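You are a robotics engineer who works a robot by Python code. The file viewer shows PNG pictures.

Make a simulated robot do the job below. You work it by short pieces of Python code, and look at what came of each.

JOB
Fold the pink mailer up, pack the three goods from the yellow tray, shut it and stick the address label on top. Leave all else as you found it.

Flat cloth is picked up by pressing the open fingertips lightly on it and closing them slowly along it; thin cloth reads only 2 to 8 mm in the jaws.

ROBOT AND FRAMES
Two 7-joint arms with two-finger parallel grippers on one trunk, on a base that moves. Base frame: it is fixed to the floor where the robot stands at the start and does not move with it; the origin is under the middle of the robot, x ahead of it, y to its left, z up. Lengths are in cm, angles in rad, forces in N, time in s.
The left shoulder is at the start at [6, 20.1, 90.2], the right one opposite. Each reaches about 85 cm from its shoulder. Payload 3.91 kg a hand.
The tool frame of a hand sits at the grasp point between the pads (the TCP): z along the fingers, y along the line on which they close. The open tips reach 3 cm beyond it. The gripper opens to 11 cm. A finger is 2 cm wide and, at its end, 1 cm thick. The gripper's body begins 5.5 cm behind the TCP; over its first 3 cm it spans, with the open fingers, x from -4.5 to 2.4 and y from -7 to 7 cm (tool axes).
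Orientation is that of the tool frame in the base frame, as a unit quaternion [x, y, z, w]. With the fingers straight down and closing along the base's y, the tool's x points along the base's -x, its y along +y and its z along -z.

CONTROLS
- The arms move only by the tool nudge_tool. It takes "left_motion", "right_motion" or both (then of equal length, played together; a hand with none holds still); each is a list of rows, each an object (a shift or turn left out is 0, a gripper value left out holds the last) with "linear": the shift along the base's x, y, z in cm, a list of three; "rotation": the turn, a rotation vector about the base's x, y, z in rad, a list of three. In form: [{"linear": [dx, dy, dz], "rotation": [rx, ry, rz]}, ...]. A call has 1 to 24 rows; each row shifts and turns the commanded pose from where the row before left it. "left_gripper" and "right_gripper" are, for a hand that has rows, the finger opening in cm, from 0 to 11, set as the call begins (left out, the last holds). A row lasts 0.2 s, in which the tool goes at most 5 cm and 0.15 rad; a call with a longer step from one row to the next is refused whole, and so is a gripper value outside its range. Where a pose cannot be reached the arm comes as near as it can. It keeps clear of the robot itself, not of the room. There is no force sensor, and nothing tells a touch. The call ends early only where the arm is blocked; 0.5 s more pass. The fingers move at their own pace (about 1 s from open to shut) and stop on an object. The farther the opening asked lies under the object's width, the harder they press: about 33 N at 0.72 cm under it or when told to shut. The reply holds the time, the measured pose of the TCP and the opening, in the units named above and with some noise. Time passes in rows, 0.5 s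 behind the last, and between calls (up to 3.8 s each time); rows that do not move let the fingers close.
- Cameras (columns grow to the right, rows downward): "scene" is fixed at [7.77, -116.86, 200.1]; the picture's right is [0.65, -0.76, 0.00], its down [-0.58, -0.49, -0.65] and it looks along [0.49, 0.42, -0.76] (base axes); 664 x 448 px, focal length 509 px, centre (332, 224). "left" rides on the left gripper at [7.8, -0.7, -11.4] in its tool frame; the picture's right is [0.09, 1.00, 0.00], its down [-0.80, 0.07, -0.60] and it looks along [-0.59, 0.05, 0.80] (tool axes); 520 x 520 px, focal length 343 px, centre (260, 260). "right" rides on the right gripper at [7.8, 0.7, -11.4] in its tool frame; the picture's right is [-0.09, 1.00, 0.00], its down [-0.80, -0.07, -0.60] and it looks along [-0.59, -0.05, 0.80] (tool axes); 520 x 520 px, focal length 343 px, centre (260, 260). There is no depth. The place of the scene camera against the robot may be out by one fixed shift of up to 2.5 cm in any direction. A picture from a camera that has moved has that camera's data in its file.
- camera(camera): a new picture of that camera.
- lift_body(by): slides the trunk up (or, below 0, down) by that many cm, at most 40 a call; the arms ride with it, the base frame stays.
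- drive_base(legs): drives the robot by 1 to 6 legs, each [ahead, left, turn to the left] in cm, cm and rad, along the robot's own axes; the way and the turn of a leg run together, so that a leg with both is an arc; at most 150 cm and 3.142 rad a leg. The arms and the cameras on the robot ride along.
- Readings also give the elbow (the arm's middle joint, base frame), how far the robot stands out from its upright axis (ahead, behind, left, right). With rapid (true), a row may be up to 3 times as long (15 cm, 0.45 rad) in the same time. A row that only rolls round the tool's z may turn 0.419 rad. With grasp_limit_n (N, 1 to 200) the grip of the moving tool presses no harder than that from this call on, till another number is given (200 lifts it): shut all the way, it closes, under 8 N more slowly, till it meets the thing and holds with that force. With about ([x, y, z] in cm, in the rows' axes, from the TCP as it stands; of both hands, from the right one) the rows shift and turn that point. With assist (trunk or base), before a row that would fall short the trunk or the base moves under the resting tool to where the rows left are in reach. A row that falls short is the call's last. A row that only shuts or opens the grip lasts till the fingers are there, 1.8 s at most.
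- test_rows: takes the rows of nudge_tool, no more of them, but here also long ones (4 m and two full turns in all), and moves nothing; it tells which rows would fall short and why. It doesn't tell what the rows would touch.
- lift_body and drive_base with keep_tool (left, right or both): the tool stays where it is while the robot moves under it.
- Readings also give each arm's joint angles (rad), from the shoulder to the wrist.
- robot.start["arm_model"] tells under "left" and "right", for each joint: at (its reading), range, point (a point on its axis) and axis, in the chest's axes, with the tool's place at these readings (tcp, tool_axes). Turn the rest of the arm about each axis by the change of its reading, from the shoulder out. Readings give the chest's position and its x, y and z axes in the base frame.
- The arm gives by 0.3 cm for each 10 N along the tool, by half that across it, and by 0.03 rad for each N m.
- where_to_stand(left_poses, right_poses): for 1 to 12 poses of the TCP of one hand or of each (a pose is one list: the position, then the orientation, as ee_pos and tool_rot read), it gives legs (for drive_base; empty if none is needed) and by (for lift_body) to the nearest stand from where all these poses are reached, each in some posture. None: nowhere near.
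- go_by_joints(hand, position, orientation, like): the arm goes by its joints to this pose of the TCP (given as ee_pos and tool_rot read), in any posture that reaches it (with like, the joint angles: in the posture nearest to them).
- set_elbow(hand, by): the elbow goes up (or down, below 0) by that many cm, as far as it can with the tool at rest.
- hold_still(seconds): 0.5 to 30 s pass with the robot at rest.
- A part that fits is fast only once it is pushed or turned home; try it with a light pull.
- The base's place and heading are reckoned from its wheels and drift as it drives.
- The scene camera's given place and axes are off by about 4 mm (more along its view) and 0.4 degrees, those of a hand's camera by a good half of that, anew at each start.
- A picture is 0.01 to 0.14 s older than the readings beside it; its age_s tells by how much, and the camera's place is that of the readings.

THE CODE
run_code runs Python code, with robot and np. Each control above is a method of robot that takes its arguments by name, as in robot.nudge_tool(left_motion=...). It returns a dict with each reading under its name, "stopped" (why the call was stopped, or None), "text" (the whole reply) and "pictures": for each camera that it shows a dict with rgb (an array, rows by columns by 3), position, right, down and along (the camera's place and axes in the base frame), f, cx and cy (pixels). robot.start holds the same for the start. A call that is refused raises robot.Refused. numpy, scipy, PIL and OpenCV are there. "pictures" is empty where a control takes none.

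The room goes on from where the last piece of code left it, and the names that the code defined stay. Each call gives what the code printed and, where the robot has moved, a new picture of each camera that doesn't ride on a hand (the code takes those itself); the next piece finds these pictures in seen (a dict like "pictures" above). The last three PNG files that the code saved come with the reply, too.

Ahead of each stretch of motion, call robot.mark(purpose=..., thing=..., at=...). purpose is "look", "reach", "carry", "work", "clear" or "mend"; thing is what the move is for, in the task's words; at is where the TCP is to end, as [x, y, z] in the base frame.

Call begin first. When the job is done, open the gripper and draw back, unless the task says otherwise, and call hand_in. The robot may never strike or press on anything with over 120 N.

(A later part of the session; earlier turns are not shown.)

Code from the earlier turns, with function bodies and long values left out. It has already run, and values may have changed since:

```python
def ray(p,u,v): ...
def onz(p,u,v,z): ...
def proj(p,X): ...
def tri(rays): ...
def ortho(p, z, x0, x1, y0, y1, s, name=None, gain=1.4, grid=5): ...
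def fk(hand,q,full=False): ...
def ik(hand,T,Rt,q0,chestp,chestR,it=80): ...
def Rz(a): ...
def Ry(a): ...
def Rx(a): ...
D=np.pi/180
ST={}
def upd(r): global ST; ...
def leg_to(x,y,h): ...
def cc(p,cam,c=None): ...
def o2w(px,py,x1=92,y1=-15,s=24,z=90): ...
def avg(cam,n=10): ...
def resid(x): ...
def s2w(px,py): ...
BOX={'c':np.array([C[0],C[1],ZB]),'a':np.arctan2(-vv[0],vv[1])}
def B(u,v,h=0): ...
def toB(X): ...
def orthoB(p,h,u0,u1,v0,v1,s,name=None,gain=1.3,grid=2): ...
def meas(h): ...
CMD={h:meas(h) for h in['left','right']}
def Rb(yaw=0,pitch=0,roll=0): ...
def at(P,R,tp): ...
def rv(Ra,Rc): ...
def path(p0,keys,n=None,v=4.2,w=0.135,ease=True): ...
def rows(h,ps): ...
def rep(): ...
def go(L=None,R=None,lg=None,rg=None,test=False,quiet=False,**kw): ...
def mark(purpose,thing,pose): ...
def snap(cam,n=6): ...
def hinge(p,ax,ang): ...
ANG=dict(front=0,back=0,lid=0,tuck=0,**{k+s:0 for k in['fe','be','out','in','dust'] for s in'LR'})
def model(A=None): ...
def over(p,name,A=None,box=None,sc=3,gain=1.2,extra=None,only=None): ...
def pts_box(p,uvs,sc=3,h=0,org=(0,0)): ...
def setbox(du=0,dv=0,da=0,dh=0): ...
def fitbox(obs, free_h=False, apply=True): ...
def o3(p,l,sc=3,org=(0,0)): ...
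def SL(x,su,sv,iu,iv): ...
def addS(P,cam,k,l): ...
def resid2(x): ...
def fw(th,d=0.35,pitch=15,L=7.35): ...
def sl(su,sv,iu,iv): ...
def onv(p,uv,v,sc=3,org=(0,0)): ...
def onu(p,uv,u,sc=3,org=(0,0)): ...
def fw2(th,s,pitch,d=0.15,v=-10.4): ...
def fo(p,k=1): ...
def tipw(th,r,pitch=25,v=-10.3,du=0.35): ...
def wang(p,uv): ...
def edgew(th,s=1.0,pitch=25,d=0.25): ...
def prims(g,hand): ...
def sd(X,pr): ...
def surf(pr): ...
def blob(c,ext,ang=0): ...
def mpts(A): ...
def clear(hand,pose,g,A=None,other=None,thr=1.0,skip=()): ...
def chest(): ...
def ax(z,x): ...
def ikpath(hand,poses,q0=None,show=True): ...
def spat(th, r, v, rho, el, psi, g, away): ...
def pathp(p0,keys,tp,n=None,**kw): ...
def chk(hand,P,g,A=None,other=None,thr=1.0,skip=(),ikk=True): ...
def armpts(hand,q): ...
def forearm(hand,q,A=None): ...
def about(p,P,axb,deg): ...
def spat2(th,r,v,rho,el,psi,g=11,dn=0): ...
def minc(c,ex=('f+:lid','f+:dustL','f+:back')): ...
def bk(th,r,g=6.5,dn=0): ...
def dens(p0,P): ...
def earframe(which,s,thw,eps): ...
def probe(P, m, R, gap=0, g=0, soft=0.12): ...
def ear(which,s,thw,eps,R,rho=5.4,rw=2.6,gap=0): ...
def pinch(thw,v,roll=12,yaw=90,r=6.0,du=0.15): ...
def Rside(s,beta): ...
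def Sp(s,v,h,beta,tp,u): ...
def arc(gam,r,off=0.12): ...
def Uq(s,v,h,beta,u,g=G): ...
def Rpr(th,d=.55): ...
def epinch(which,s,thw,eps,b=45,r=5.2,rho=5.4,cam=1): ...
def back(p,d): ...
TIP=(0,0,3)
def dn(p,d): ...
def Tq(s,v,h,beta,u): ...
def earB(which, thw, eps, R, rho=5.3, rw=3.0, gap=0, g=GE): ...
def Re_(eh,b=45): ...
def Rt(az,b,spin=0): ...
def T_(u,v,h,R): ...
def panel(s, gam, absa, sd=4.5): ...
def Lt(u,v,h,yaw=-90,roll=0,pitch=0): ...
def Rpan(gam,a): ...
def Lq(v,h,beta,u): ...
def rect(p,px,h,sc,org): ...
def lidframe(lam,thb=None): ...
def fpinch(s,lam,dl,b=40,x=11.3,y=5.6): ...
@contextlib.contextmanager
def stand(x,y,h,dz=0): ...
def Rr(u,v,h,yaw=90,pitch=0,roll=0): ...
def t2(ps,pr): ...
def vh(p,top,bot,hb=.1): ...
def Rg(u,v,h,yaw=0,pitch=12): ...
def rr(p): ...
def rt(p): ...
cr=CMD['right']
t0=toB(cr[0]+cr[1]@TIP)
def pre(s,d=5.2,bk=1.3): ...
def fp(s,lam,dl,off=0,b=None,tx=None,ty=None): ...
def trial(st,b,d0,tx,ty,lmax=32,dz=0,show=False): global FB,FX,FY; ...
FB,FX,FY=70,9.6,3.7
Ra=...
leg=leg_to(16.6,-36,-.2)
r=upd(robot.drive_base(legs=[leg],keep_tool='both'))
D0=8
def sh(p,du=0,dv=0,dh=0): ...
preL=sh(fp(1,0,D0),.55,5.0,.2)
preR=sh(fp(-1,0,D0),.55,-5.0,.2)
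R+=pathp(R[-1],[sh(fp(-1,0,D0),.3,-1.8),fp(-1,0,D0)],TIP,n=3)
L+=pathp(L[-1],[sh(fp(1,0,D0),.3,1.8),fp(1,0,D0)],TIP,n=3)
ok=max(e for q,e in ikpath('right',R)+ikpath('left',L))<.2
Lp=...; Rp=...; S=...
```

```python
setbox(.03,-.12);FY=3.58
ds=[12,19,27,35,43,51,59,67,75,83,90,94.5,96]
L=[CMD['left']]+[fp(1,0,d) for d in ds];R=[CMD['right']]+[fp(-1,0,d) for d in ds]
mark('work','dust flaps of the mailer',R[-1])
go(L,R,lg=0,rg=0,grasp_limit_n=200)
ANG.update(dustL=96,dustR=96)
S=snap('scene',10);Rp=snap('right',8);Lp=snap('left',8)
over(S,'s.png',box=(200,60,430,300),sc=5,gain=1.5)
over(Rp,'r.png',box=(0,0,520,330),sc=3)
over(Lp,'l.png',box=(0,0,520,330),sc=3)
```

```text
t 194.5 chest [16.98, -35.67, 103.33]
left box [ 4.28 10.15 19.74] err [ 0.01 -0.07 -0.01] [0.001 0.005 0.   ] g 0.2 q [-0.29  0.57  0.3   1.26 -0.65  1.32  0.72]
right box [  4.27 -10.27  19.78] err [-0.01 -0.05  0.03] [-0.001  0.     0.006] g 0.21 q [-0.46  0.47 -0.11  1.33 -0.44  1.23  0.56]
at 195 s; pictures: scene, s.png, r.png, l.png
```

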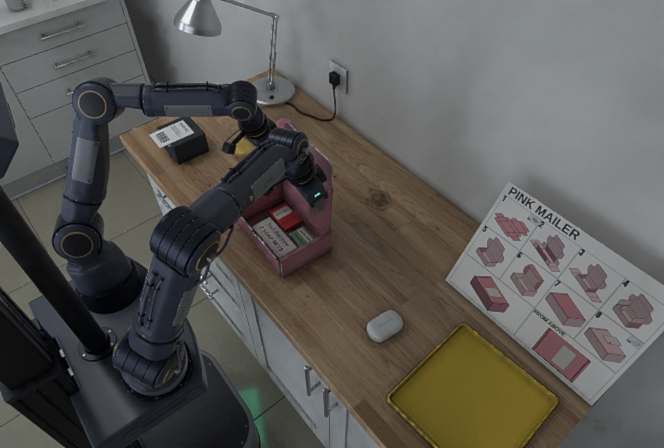

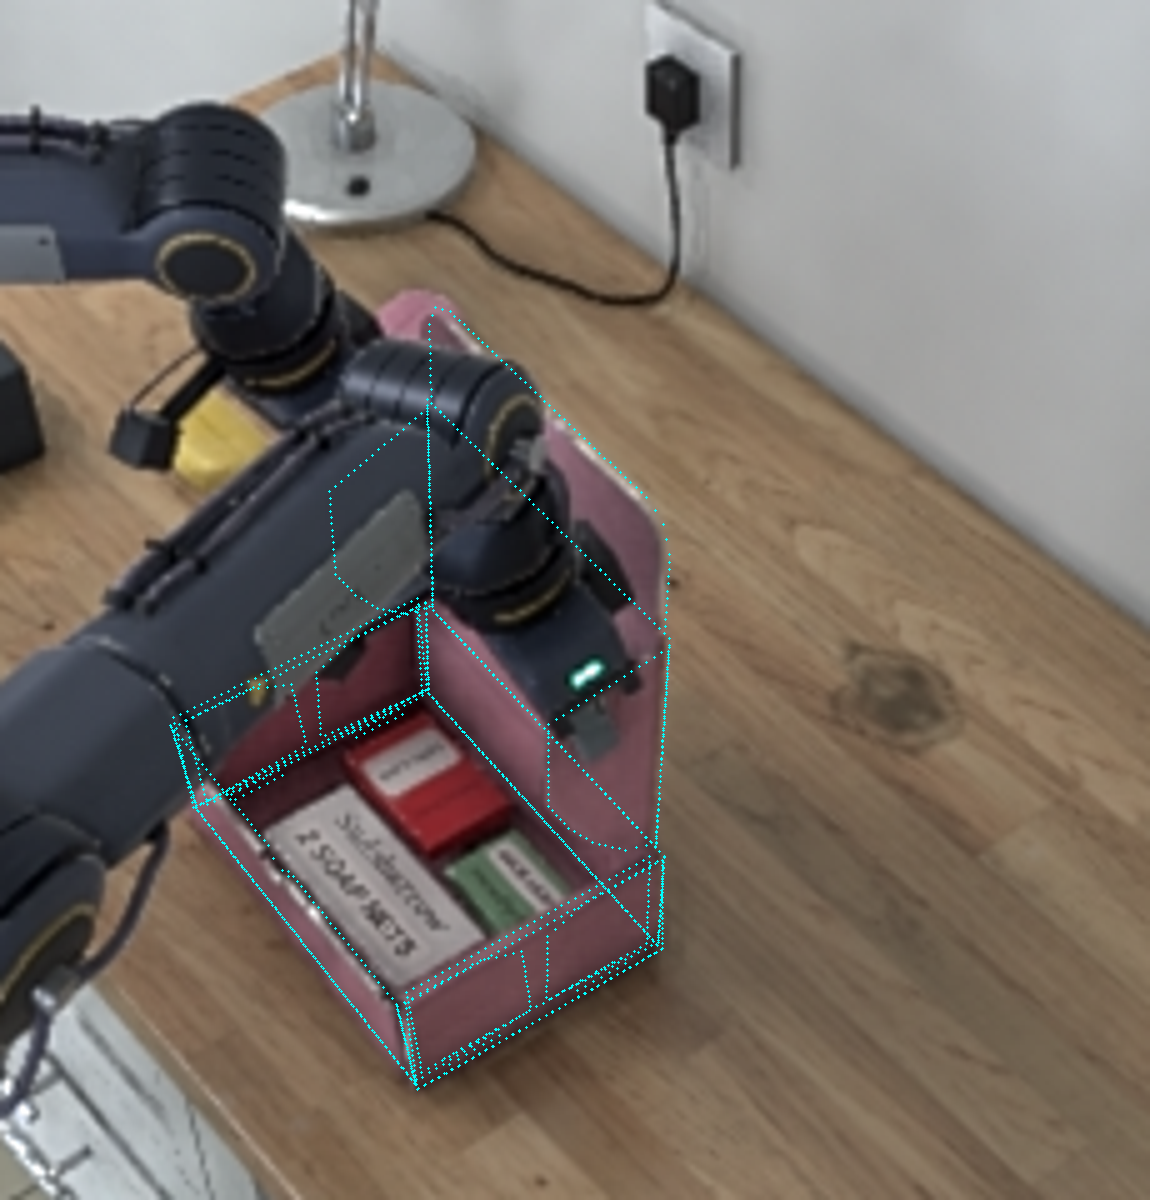

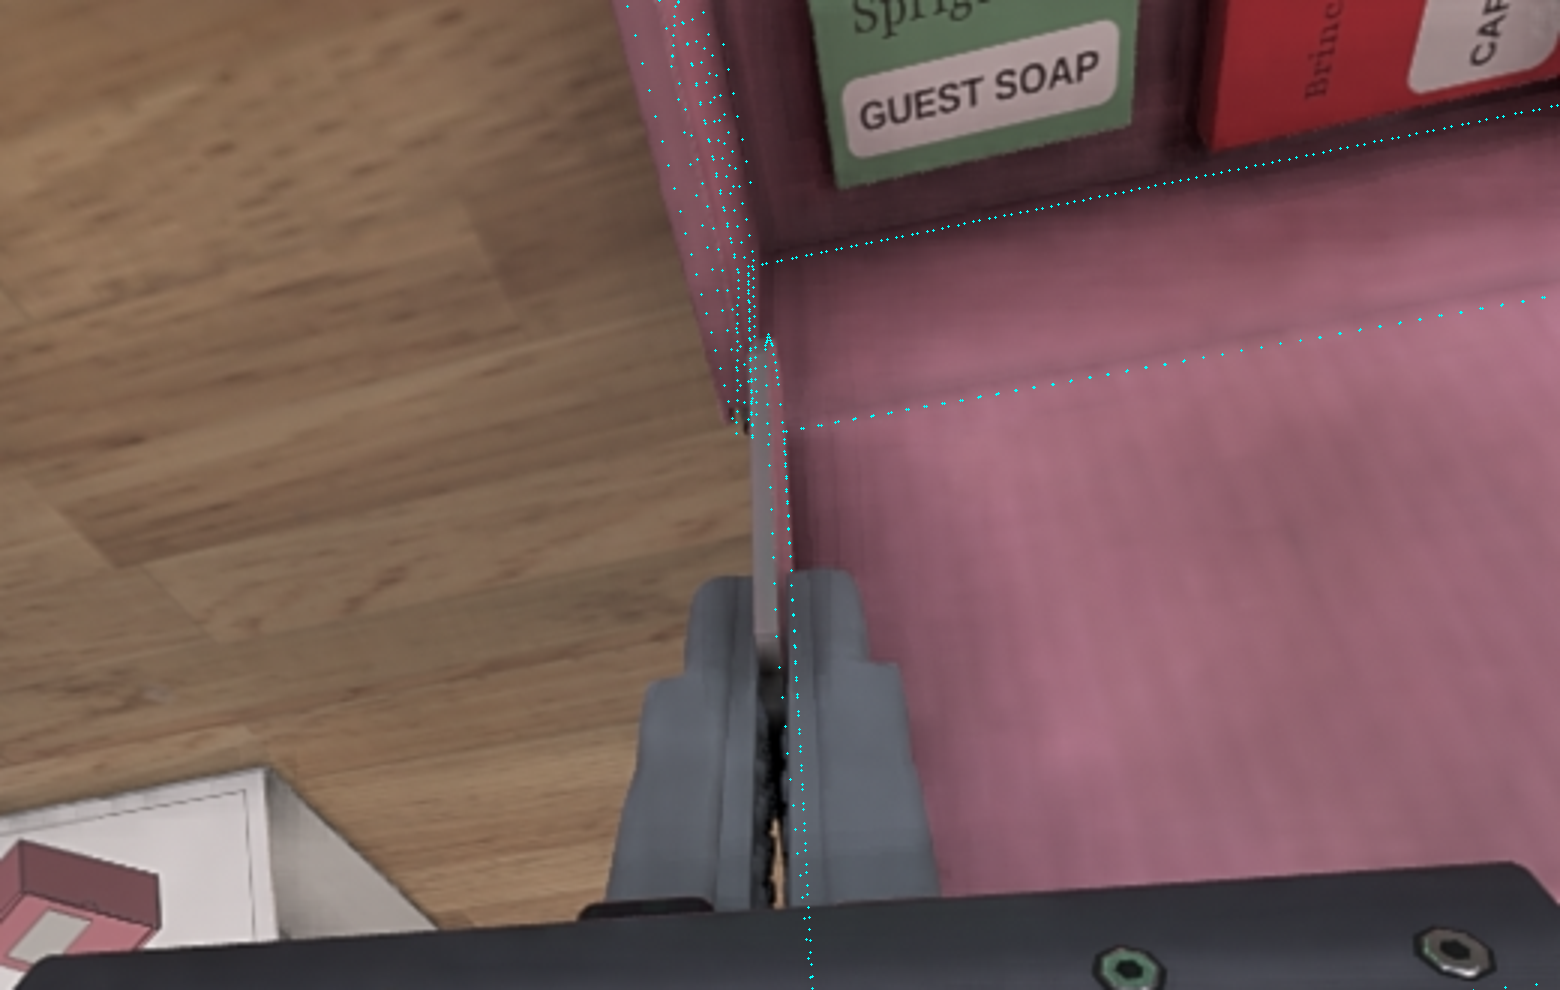

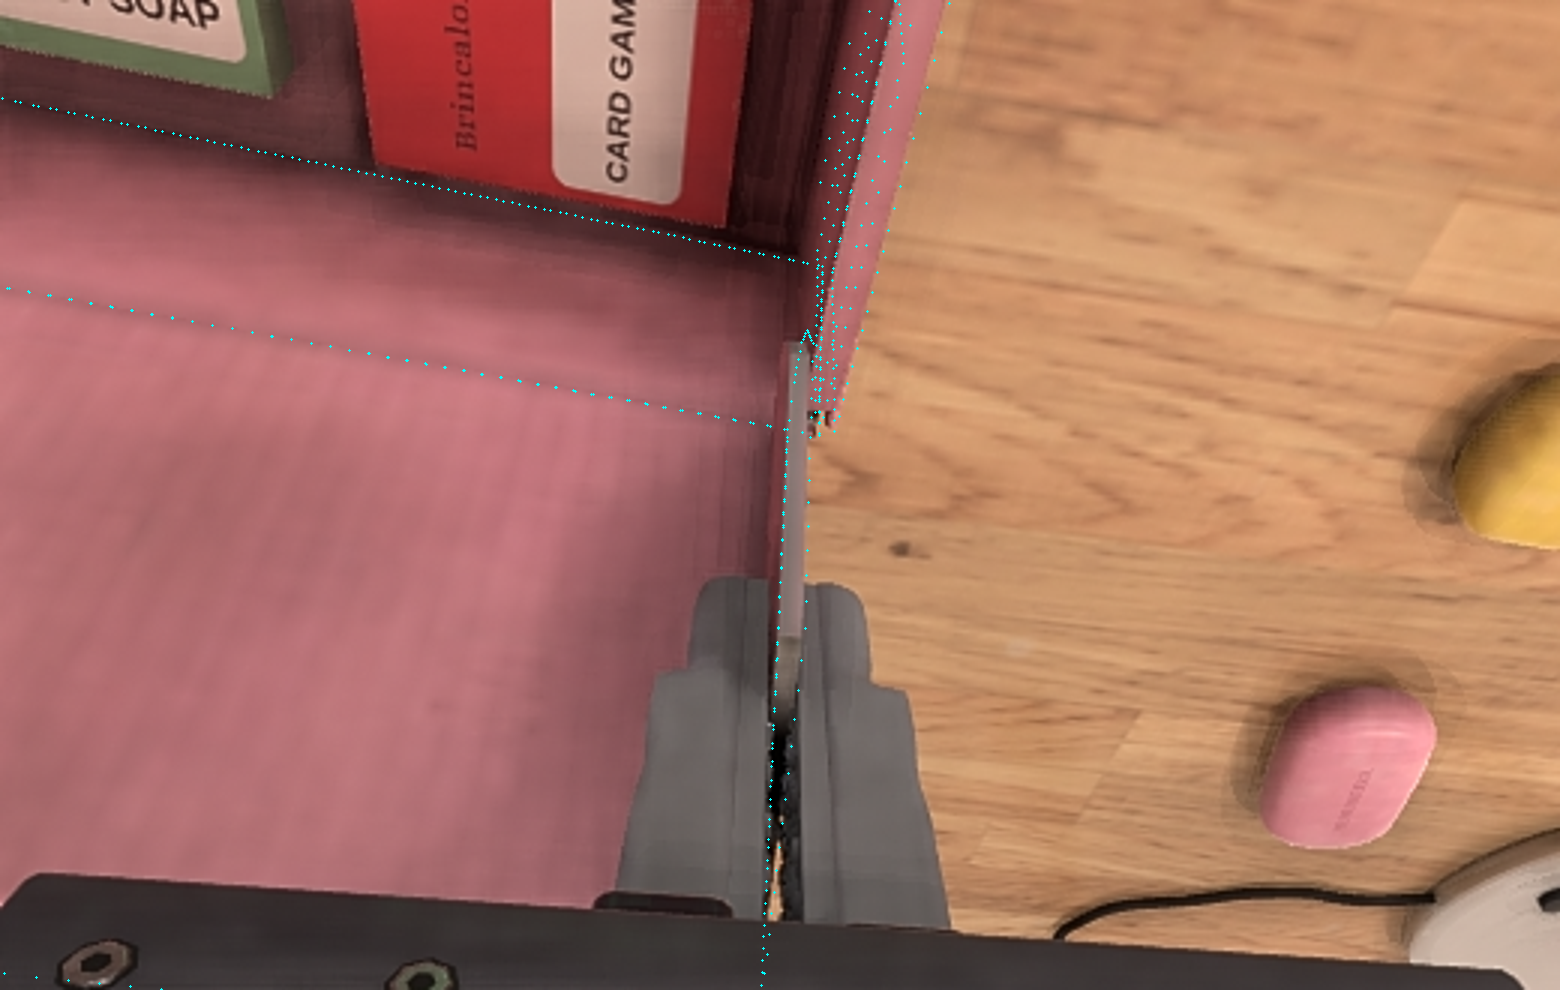

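```python
print(ANG, BOX, D)
p=snap('scene',3); over(p,'s.png',ANG,box=(200,60,430,300),sc=5,gain=1.5)
```

```text
{'front': 86.5, 'back': 86.5, 'lid': 0, 'tuck': 0, 'feL': 90, 'feR': 90, 'beL': 90, 'beR': 90, 'outL': 90, 'outR': 90, 'inL': 180, 'inR': 180, 'dustL': 96, 'dustR': 96} {'c': array([ 65.56913393, -48.02657875,  91.33      ]), 'a': np.float64(-0.2310912448588337)} 0.017453292519943295
at 195 s; pictures: s.png
```

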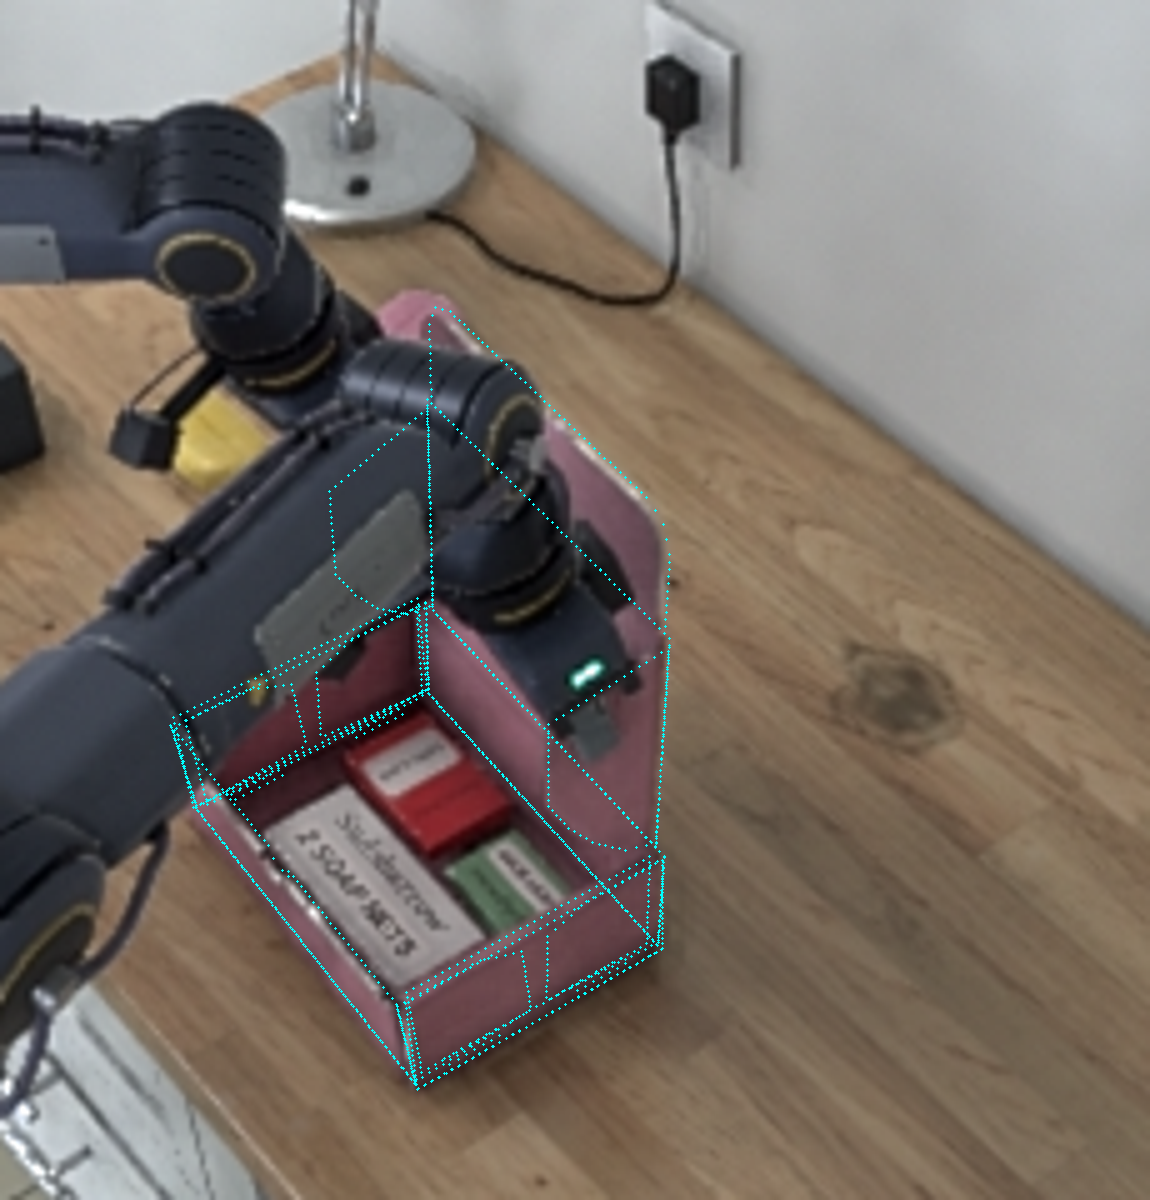

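```python
rep()
for lam in [0,10,20,28,35,42]:
    for s,h in [(1,'left'),(-1,'right')]:
        p=fp(s,lam,96); print(lam,h,toB(p[0]).round(1),(Rz(-BOX['a'])@p[1][:,2]).round(2),(Rz(-BOX['a'])@p[1][:,0]).round(2))
lams=[3,8,14,20,26,31,35]
PL=[fp(1,l,96) for l in lams];PR=[fp(-1,l,96) for l in lams]
AA=[{'lid':l} for l in lams]
chk('left',PL,0.2,AA,other=(PR,0.2),skip=('dustL',))
chk('right',PR,0.2,AA,other=(PL,0.2),skip=('dustR',))
pl=snap('left',3);pr=snap('right',3)
over(pl,'l.png',ANG,box=(0,0,520,520),sc=2);over(pr,'r.png',ANG,box=(0,0,520,520),sc=2)
```

```text
left box [ 4.28 10.15 19.74] err [ 0.01 -0.07 -0.01] [0.001 0.005 0.   ] g 0.2 q [-0.29  0.57  0.3   1.26 -0.65  1.32  0.72]
right box [  4.27 -10.27  19.78] err [-0.01 -0.05  0.03] [-0.001  0.     0.006] g 0.21 q [-0.46  0.47 -0.11  1.33 -0.44  1.23  0.56]
0 left [ 4.3 10.2 19.8] [ 0.28  0.04 -0.96] [-0.95 -0.1  -0.28]
0 right [  4.3 -10.2  19.8] [ 0.28 -0.04 -0.96] [-0.95  0.1  -0.28]
10 left [ 2.1 10.2 18.9] [ 0.44  0.04 -0.9 ] [-0.89 -0.1  -0.45]
10 right [  2.1 -10.2  18.9] [ 0.44 -0.04 -0.9 ] [-0.89  0.1  -0.45]
20 left [ 0.2 10.2 17.7] [ 0.59  0.04 -0.8 ] [-0.8  -0.1  -0.59]
20 right [  0.2 -10.2  17.7] [ 0.59 -0.04 -0.8 ] [-0.8   0.1  -0.59]
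28 left [-1.2 10.2 16.5] [ 0.7   0.04 -0.71] [-0.71 -0.1  -0.7 ]
28 right [ -1.2 -10.2  16.5] [ 0.7  -0.04 -0.71] [-0.71  0.1  -0.7 ]
35 left [-2.3 10.2 15.3] [ 0.78  0.04 -0.62] [-0.62 -0.1  -0.78]
35 right [ -2.3 -10.2  15.3] [ 0.78 -0.04 -0.62] [-0.62  0.1  -0.78]
42 left [-3.2 10.2 13.9] [ 0.85  0.04 -0.52] [-0.52 -0.1  -0.85]
42 right [ -3.2 -10.2  13.9] [ 0.85 -0.04 -0.52] [-0.52  0.1  -0.85]
6 0.0 [-0.48  0.27  0.12  2.08 -1.51  0.7   1.71] {}
6 0.0 [-0.78  0.19 -0.31  2.13 -1.48  0.6   1.68] {}
at 195 s; pictures: l.png, r.png
```

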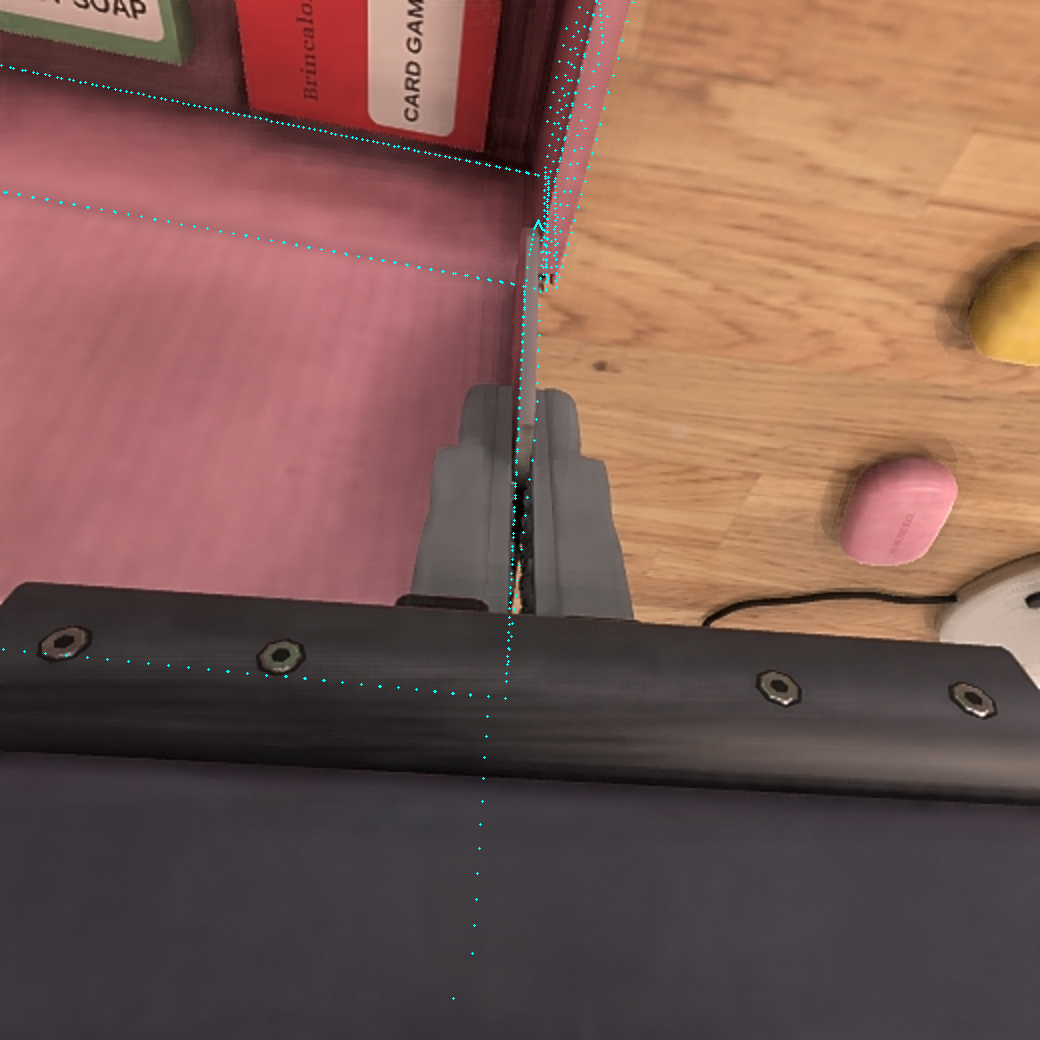

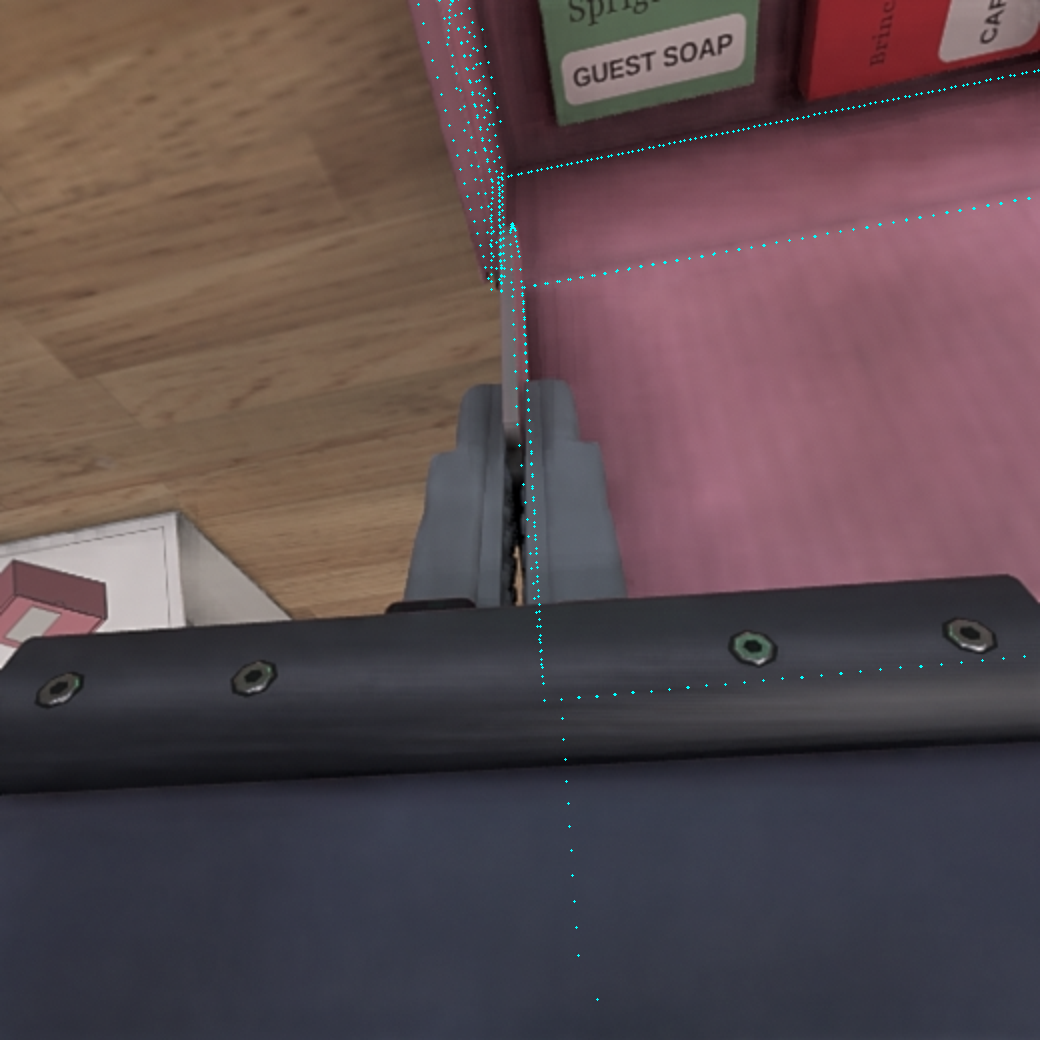

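```python
lams=[4,11,18,25,31,36.5,40]
PL=[dn(fp(1,l,96),0.08*min(1,l/15)) for l in lams];PR=[dn(fp(-1,l,96),0.08*min(1,l/15)) for l in lams]
AA=[{'lid':l} for l in lams]
chk('left',PL,0.2,AA,other=(PR,0.2),skip=('dustL',))
chk('right',PR,0.2,AA,other=(PL,0.2),skip=('dustR',))
go(PL,PR,test=True)
mark('work','lid of the pink mailer',PL[-1])
go(PL,PR)
ANG['lid']=40
pl=snap('left',3);pr=snap('right',3);p=snap('scene',3)
over(pl,'l.png',ANG,box=(0,0,520,330),sc=2);over(pr,'r.png',ANG,box=(0,0,520,330),sc=2);over(p,'s.png',ANG,box=(200,100,400,300),sc=5,gain=1.5)
```

```text
6 0.0 [-0.51  0.28  0.09  2.16 -1.76  0.72  1.97] {}
6 0.0 [-0.8   0.21 -0.33  2.23 -1.77  0.61  1.99] {}
every row is in reach
t 196.6 chest [17.0, -35.56, 103.31]
left box [-3.03 10.15 14.29] err [-0.05 -0.06  0.04] [-0.001 -0.008  0.004] g 0.2 q [-0.51  0.28  0.1   2.17 -1.77  0.73  1.99]
right box [ -3.15 -10.4   14.24] err [-0.17 -0.18 -0.01] [-0.001 -0.006  0.003] g 0.21 q [-0.78  0.2  -0.31  2.23 -1.79  0.62  2.  ]
at 197 s; pictures: scene, l.png, r.png, s.png
```

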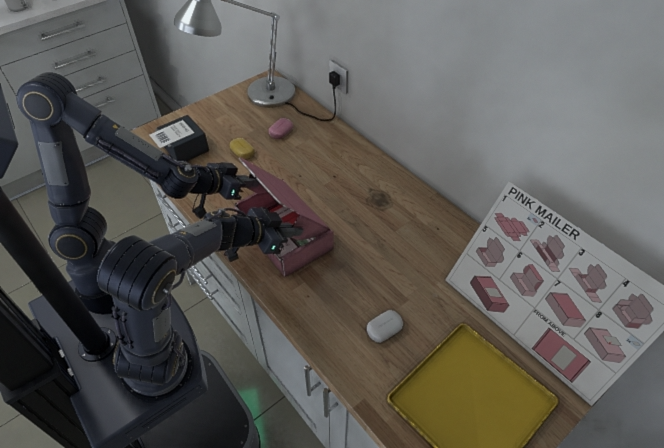

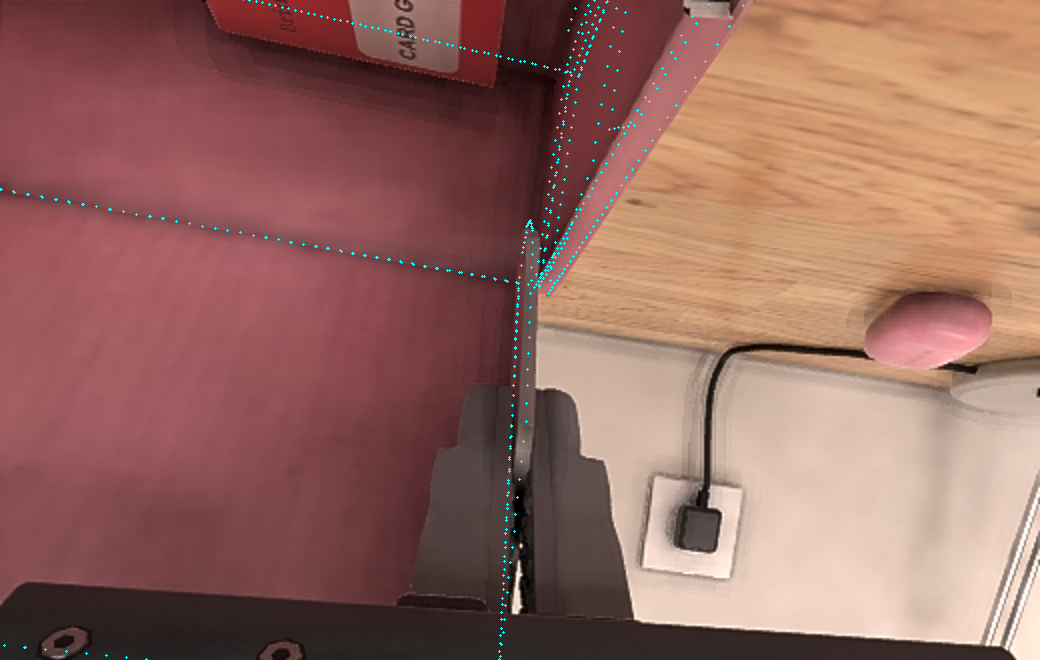

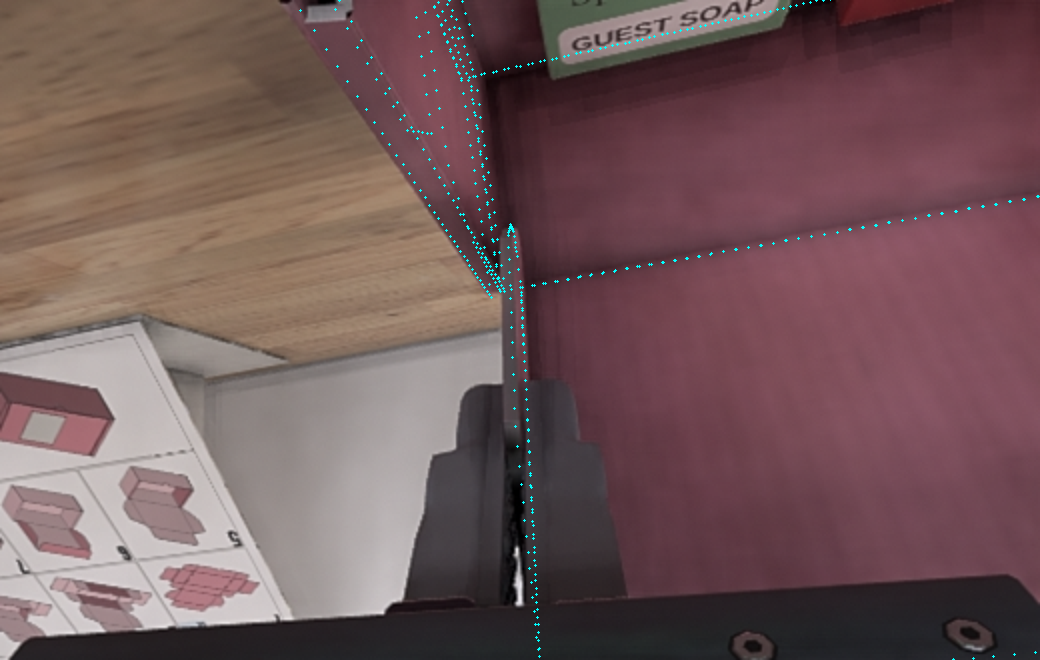

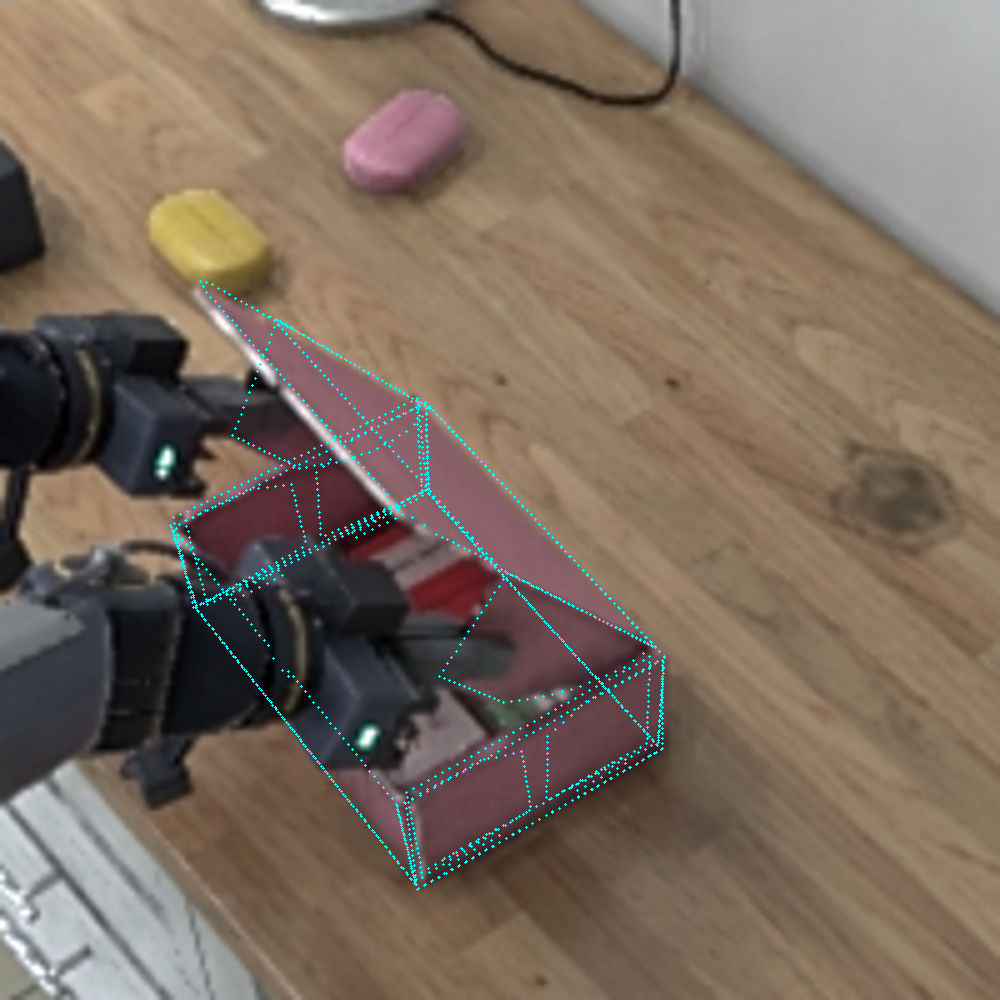

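```python
def LP(lam,x,y,v):
    H,e,n=lidframe(lam);return H+x*e+y*n+np.array([0,v,0.])
def tuckframe(lam,tau):
    C=LP(lam,14.85,0,0);a=(ANG['back']+lam+tau)*D
    return C,np.array([np.cos(a),0,np.sin(a)]),np.array([np.sin(a),0,-np.cos(a)])
def tk(lam,tau,phi,v=0.5,gap=0,lc=4.9):
    C,t,m=tuckframe(lam,tau);R=Rb(0,90-phi,0);xb=Rz(-BOX['a'])@R[:,0]
    s=np.clip(-(xb@m)/0.1,-1,1)
    return at(B(*(C+(lc+s)*t+(0.115+gap)*m+np.array([0,v,0.]))),R,(s,0,3))
p0=CMD['left']
k1=back(p0,4.6)
k2=T_(*LP(40,19.8,5.8,8.3),Rb(0,50,0))
k3=T_(*LP(40,23.6,2.6,4.5),Rb(0,39,0))
k4=T_(*LP(40,23.4,-1.3,1.6),Rb(0,30,0))
k5=tk(40,0,62,gap=0.35)
PL1=[p0]+pathp(p0,[k1,k2,k3,k4,k5],TIP,n=10)+[tk(40,6,61.5),tk(40,12,61)]
print(len(PL1))
for p in PL1: print(toB(p[0]+3*p[1][:,2]).round(1),end=' ')
print()
AA=[{'dustL':88}]*(len(PL1)-2)+[{'dustL':88,'tuck':6},{'dustL':88,'tuck':12}]
chk('left',PL1,2.5,AA,other=(CMD['right'],0.2))
print(clear('right',CMD['right'],0.2,{'tuck':15},thr=2))
q=ikpath('left',PL1);print(np.round([x[0] for x in q],2))
seq=[(42,25,58),(44,45,54),(48,72,49),(55,92,45),(62,105,43),(69.5,105,43)]
P2=[tk(*s) for s in seq]
q2=ikpath('left',P2,q[-1][0])
for s,p,qq in zip(seq,P2,q2): print(s,toB(p[0]+3*p[1][:,2]).round(2),qq[0].round(2),round(qq[1],2),clear('left',p,2.5,{'lid':s[0],'tuck':s[1],'dustL':88,'dustR':88}))
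```

```text
13
[-0.5 10.3 12.6] [-2.  10.4 13.5] [-4.2 10.2 15.1] [-6.5  9.4 16.9] [-8.2  8.5 19. ] [-8.4  7.4 21.2] [-8.2  5.4 23.6] [-7.4  3.6 25.4] [-5.2  1.9 26.6] [-3.7  0.9 25.8] [-3.   0.5 24.5] [-3.8  0.5 23.9] [-4.2  0.5 23.5] 
0 0.0 [-0.51  0.29  0.1   2.16 -1.76  0.72  1.97] {'f+:dustL': 0.5}
1 0.0 [-0.53  0.24  0.11  2.19 -1.7   0.74  1.94] {'f+:dustL': 0.6}
9 0.0 [-0.64  0.39  0.26  1.39 -0.71  1.33  0.92] {'f+:tuck': 0.7, 'f-:tuck': 0.7}
10 0.0 [-0.63  0.42  0.26  1.39 -0.71  1.31  0.93] {'f+:tuck': 0.4, 'f-:tuck': 0.4}
11 0.0 [-0.64  0.4   0.26  1.44 -0.72  1.29  0.95] {'f+:tuck': 0.1, 'f-:tuck': 0.1}
12 0.0 [-0.64  0.39  0.26  1.48 -0.72  1.27  0.97] {'f+:tuck': 0.1, 'f-:tuck': 0.1}
{'motor:tuck': 0.9, 'f+:dustR': 0.1, 'f-:dustR': 0.1}
[[-0.51  0.29  0.1   2.16 -1.76  0.72  1.97]
 [-0.53  0.24  0.11  2.19 -1.7   0.74  1.94]
 [-0.57  0.16  0.14  2.22 -1.6   0.78  1.87]
 [-0.6   0.09  0.18  2.19 -1.39  0.82  1.65]
 [-0.63  0.04  0.22  2.14 -1.2   0.88  1.45]
 [-0.64  0.06  0.24  2.01 -1.02  0.97  1.26]
 [-0.66  0.12  0.26  1.84 -0.89  1.09  1.14]
 [-0.66  0.2   0.27  1.67 -0.8   1.21  1.05]
 [-0.66  0.32  0.27  1.47 -0.73  1.32  0.95]
 [-0.64  0.39  0.26  1.39 -0.71  1.33  0.92]
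 [-0.63  0.42  0.26  1.39 -0.71  1.31  0.93]
 [-0.64  0.4   0.26  1.44 -0.72  1.29  0.95]
 [-0.64  0.39  0.26  1.48 -0.72  1.27  0.97]]
(42, 25, 58) [-5.54  0.5  21.96] [-0.67  0.34  0.25  1.6  -0.78  1.19  1.07] 0.0 {'f+:tuck': 0.1, 'f-:tuck': 0.1}
(44, 45, 54) [-6.62  0.5  19.53] [-0.7   0.31  0.23  1.75 -0.88  1.09  1.2 ] 0.0 {'f+:tuck': 0.1, 'f-:tuck': 0.1}
(48, 72, 49) [-6.9   0.5  15.79] [-0.74  0.32  0.2   1.92 -1.05  0.96  1.42] 0.02 {'f+:tuck': 0.1, 'f-:tuck': 0.1}
(55, 92, 45) [-6.65  0.5  12.55] [-0.77  0.37  0.15  2.02 -1.25  0.88  1.64] 0.01 {'f+:tuck': 0.1, 'f-:tuck': 0.1}
(62, 105, 43) [-6.47  0.5  10.4 ] [-0.79  0.41  0.12  2.08 -1.38  0.84  1.8 ] 0.0 {'f+:tuck': 0.1, 'f-:tuck': 0.1}
(69.5, 105, 43) [-6.88  0.5   8.55] [-0.8   0.45  0.1   2.12 -1.44  0.83  1.89] 0.0 {'f+:front': 0.7, 'f-:front': 0.7, 'f+:tuck': 0.1, 'f-:tuck': 0.1}
at 197 s; pictures: none, as the robot has not moved
```

```python
go(PL1,test=True)
mark('reach','tuck flap of the pink mailer',PL1[-1])
go(PL1,lg=2.5)
ANG.update(dustL=88,tuck=12)
pl=snap('left',3);pr=snap('right',3);p=snap('scene',3)
over(pl,'l.png',ANG,box=(0,0,520,330),sc=2);over(pr,'r.png',ANG,box=(0,0,520,330),sc=2);over(p,'s.png',ANG,box=(200,100,400,300),sc=5,gain=1.5)
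```

```text
every row is in reach
t 200.0 chest [17.0, -35.57, 103.31]
left box [-5.55  0.25 26.18] err [ 0.11 -0.25  0.06] [ 0.004 -0.002  0.   ] g 2.5 q [-0.64  0.39  0.27  1.47 -0.73  1.28  0.98]
right box [ -3.12 -10.23  14.35] err [-0.14 -0.01  0.1 ] [-0.002 -0.003  0.008] g 0.21 q [-0.78  0.2  -0.31  2.23 -1.78  0.62  1.99]
at 200 s; pictures: scene, l.png, r.png, s.png
```

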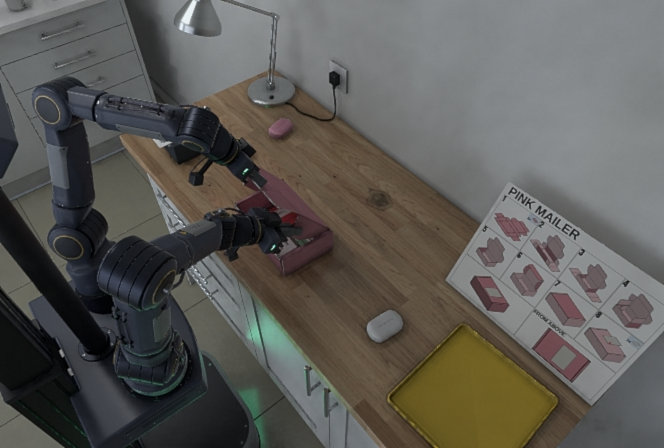

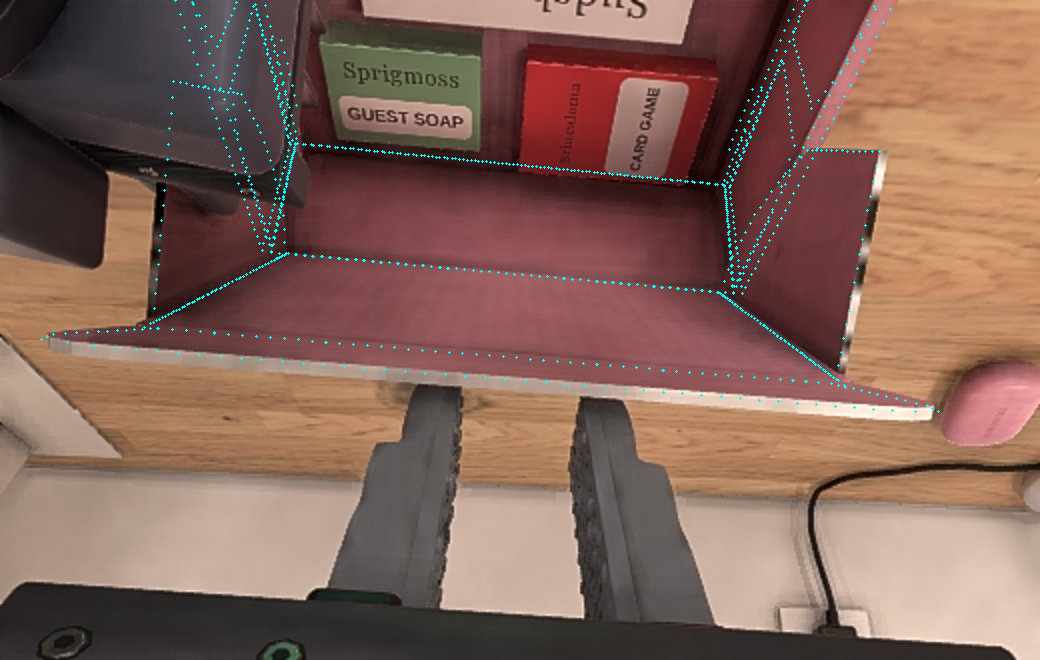

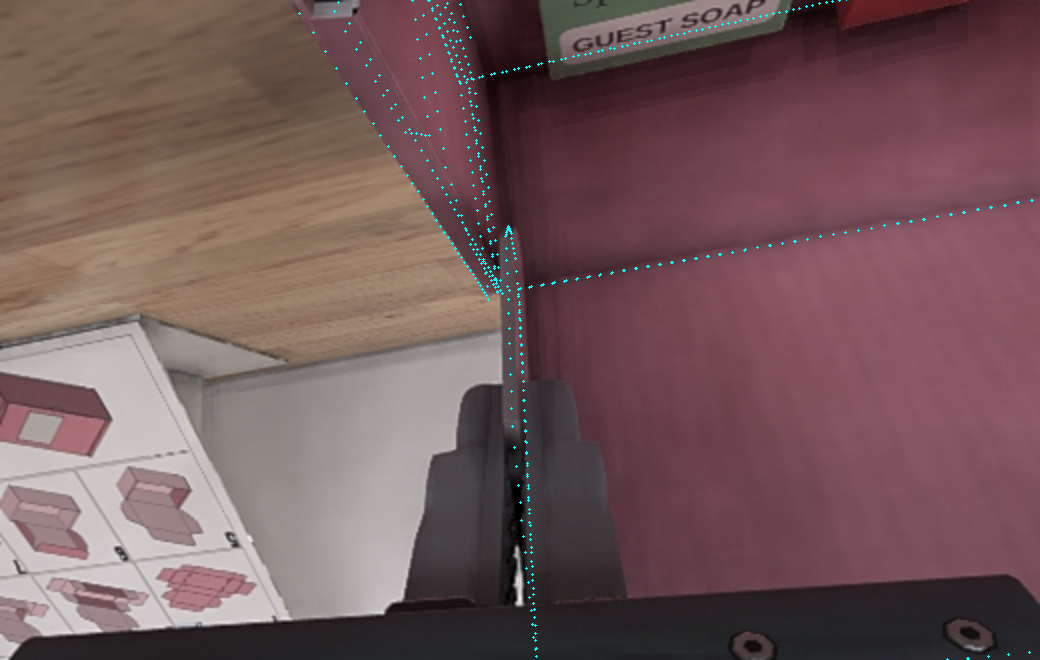

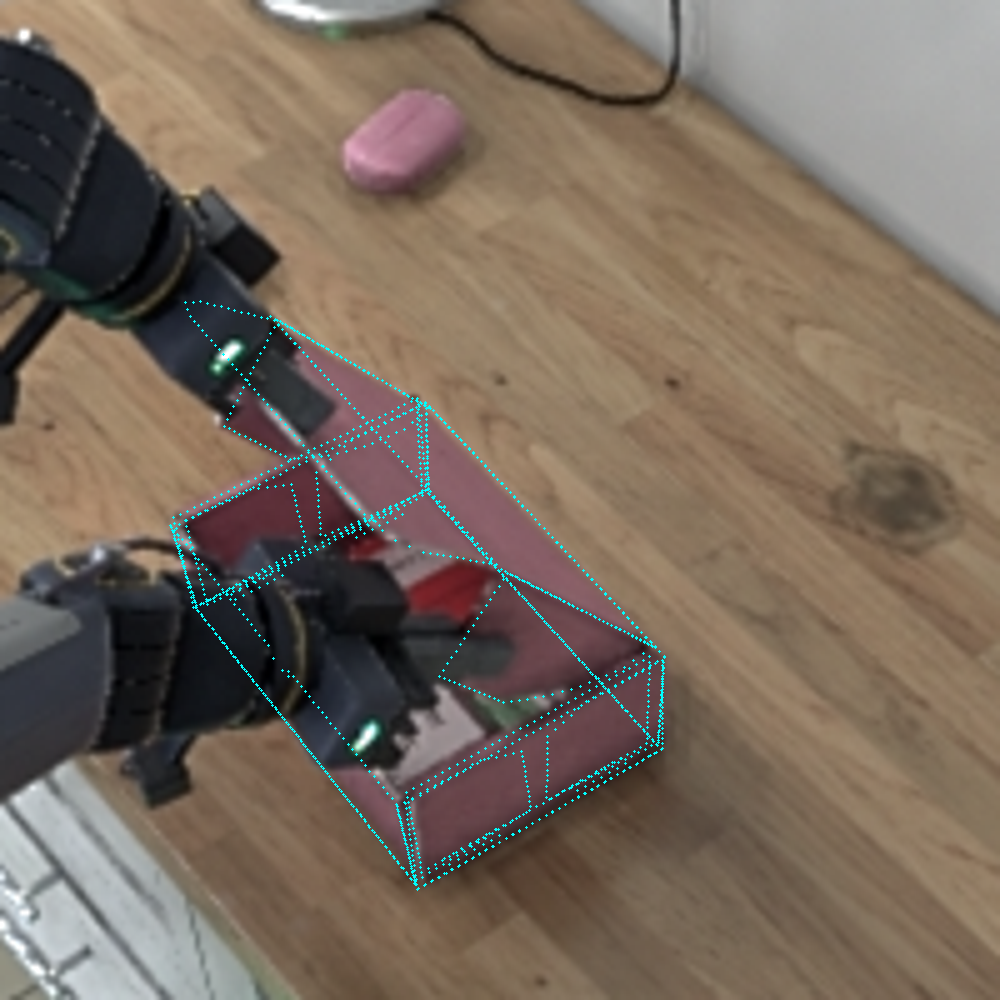

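```python
def lt(lam,R,x=9,v=-1.0,gap=0,g=2.5):
    H,e,n=lidframe(lam);return probe(LP(lam,x,0,v),-n,R,gap,g)
for name,R in [('0,5,20',Rb(0,5,20)),('0,0,0',Rb(0,0,0)),('0,0,10',Rb(0,0,12)),('30,5,20',Rb(30,5,20))]:
    print(name)
    qr=np.array(ST['right_joint angles']);ql=np.array(ST['left_joint angles'])
    for s in [(48,72,49),(62,105,43),(69.5,105,43)]:
        pL=tk(*s);pR=lt(s[0],R)
        qr=ikpath('right',path(CMD['right'],[pR]))[-1][0];ql=ikpath('left',path(CMD['left'],[pL]))[-1][0]
        print(s,toB(pR[0]).round(1),qr.round(2),clear('right',pR,2.5,{'lid':s[0],'tuck':s[1],'dustR':88},other=(pL,2.5),thr=3))
```

```text
0,5,20
(48, 72, 49) [ 2.6  0.1 17.2] [-0.35  0.58  0.07  1.28 -0.08  1.2   0.43] {'f+:lid': 0.8, 'f-:lid': 0.2, 'cam:HAND': 1.6}
(62, 105, 43) [ 1.2  0.1 15.5] [-0.34  0.56  0.08  1.38 -0.09  1.13  0.44] {'f+:lid': 1.0, 'f-:lid': 0.1, 'cam:HAND': 3.9}
(69.5, 105, 43) [ 0.6  0.1 14.5] [-0.33  0.55  0.09  1.42 -0.09  1.09  0.44] {'f+:lid': 1.1, 'f-:lid': 0.1, 'cam:HAND': 4.4}
0,0,0
(48, 72, 49) [ 2.9 -1.  16.6] [-0.49  0.73 -0.04  1.08 -0.29  1.5   0.54] {'f+:lid': 0.1, 'f-:lid': 0.1, 'cam:HAND': 2.8}
(62, 105, 43) [ 1.5 -1.  14.9] [-0.5   0.7  -0.03  1.19 -0.29  1.43  0.57] {'f+:lid': 0.1, 'f-:lid': 0.1}
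(69.5, 105, 43) [ 0.9 -1.  13.8] [-0.49  0.69 -0.03  1.24 -0.3   1.39  0.58] {'f+:lid': 0.1, 'f-:lid': 0.1}
0,0,10
(48, 72, 49) [ 2.9  0.6 17. ] [-0.41  0.68  0.03  1.13 -0.15  1.39  0.5 ] {'f+:lid': 0.6, 'f-:lid': 0.2, 'cam:HAND': 3.0}
(62, 105, 43) [ 1.5  0.6 15.3] [-0.41  0.65  0.04  1.23 -0.16  1.31  0.52] {'f+:lid': 0.7, 'f-:lid': 0.1}
(69.5, 105, 43) [ 0.9  0.6 14.2] [-0.41  0.64  0.04  1.28 -0.16  1.27  0.52] {'f+:lid': 0.7, 'f-:lid': 0.1}
30,5,20
(48, 72, 49) [ 3.6 -3.4 16.1] [-0.22  0.58  0.15  1.29 -0.12  1.19 -0.15] {'f+:lid': 0.1, 'f-:lid': 0.8}
(62, 105, 43) [ 1.7 -2.5 14.7] [-0.23  0.54  0.15  1.4  -0.13  1.12 -0.11] {'f+:lid': 0.0, 'f-:lid': 0.2}
(69.5, 105, 43) [ 0.4 -1.3 14. ] [-0.25  0.53  0.16  1.46 -0.13  1.08 -0.08] {'f+:lid': 0.1, 'f-:lid': 0.0}
at 200 s; pictures: none, as the robot has not moved
```

```python
RL=Rb(0,0,10)
p0=CMD['right']
k1=back(p0,4.8)
k2=T_(-5.2,-16.0,16.8,Rb(0,47,0))
k3=T_(-1.2,-15.0,20.6,Rb(0,29,5))
k4=T_(2.8,-7.5,19.6,Rb(0,10,10))
k5=lt(48,RL,9,-1.2,gap=0.5)
PR2=[p0]+pathp(p0,[k1,k2,k3,k4,k5],TIP,n=12)
seq=[(40,12,61)]*5+[(40.5,17,60),(41.5,26,58),(42.5,35,56),(43.5,44,54),(44.7,53,52.5),(46,61,51),(47.2,68,49.7),(48,72,49)]
PL2=[tk(*s) for s in seq]
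AA=[{'lid':s[0],'tuck':s[1],'dustR':88} for s in seq]
print(len(PR2),len(PL2))
for p in PR2: print(toB(p[0]+3*p[1][:,2]).round(1),end=' ')
print()
chk('right',PR2,2.5,AA,other=(PL2,2.5),thr=1.2)
qr=ikpath('right',PR2);ql=ikpath('left',PL2)
def armgap(ql,qr):
    A=armpts('left',ql);Bq=armpts('right',qr);f=lambda W:np.concatenate([W[3]+np.linspace(0,1,20)[:,None]*(W[5]-W[3]),W[5]+np.linspace(0,1,8)[:,None]*(W[-1]-W[5])*.5])
    return round(float(np.linalg.norm(f(A)[:,None]-f(Bq)[None],axis=-1).min()),1)
print([armgap(a[0],b[0]) for a,b in zip(ql,qr)])
go(PL2,PR2,test=True)
```

```text
13 13
[ -0.5 -10.3  12.6] [-2.8 -9.9 14.1] [ -4.9 -11.   15.7] [ -5.2 -15.6  16.5] [ -4.7 -15.9  18. ] [ -2.9 -15.4  19.8] [ -1.  -14.9  20.6] [  0.7 -13.   20.4] [ 2.2 -9.7 20. ] [ 3.  -6.6 19.3] [ 3.4 -3.4 17.7] [ 3.4 -0.6 15.6] [ 3.2  1.  14.3] 
0 0.0 [-0.78  0.2  -0.31  2.23 -1.77  0.62  1.99] {'motor:tuck': 1.1, 'f-:dustR': 0.5}
1 0.0 [-0.83  0.13 -0.28  2.26 -1.66  0.69  1.9 ] {'f-:dustR': 0.1}
12 0.0 [-0.65  0.73 -0.41  1.09  0.1   1.42  0.35] {'f+:lid': 1.0, 'f-:lid': 0.6}
[19.4, 18.9, 18.8, 20.4, 18.9, 17.4, 18.1, 19.0, 18.3, 17.3, 15.8, 14.5, 13.8]
every row is in reach
at 200 s; pictures: scene
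```

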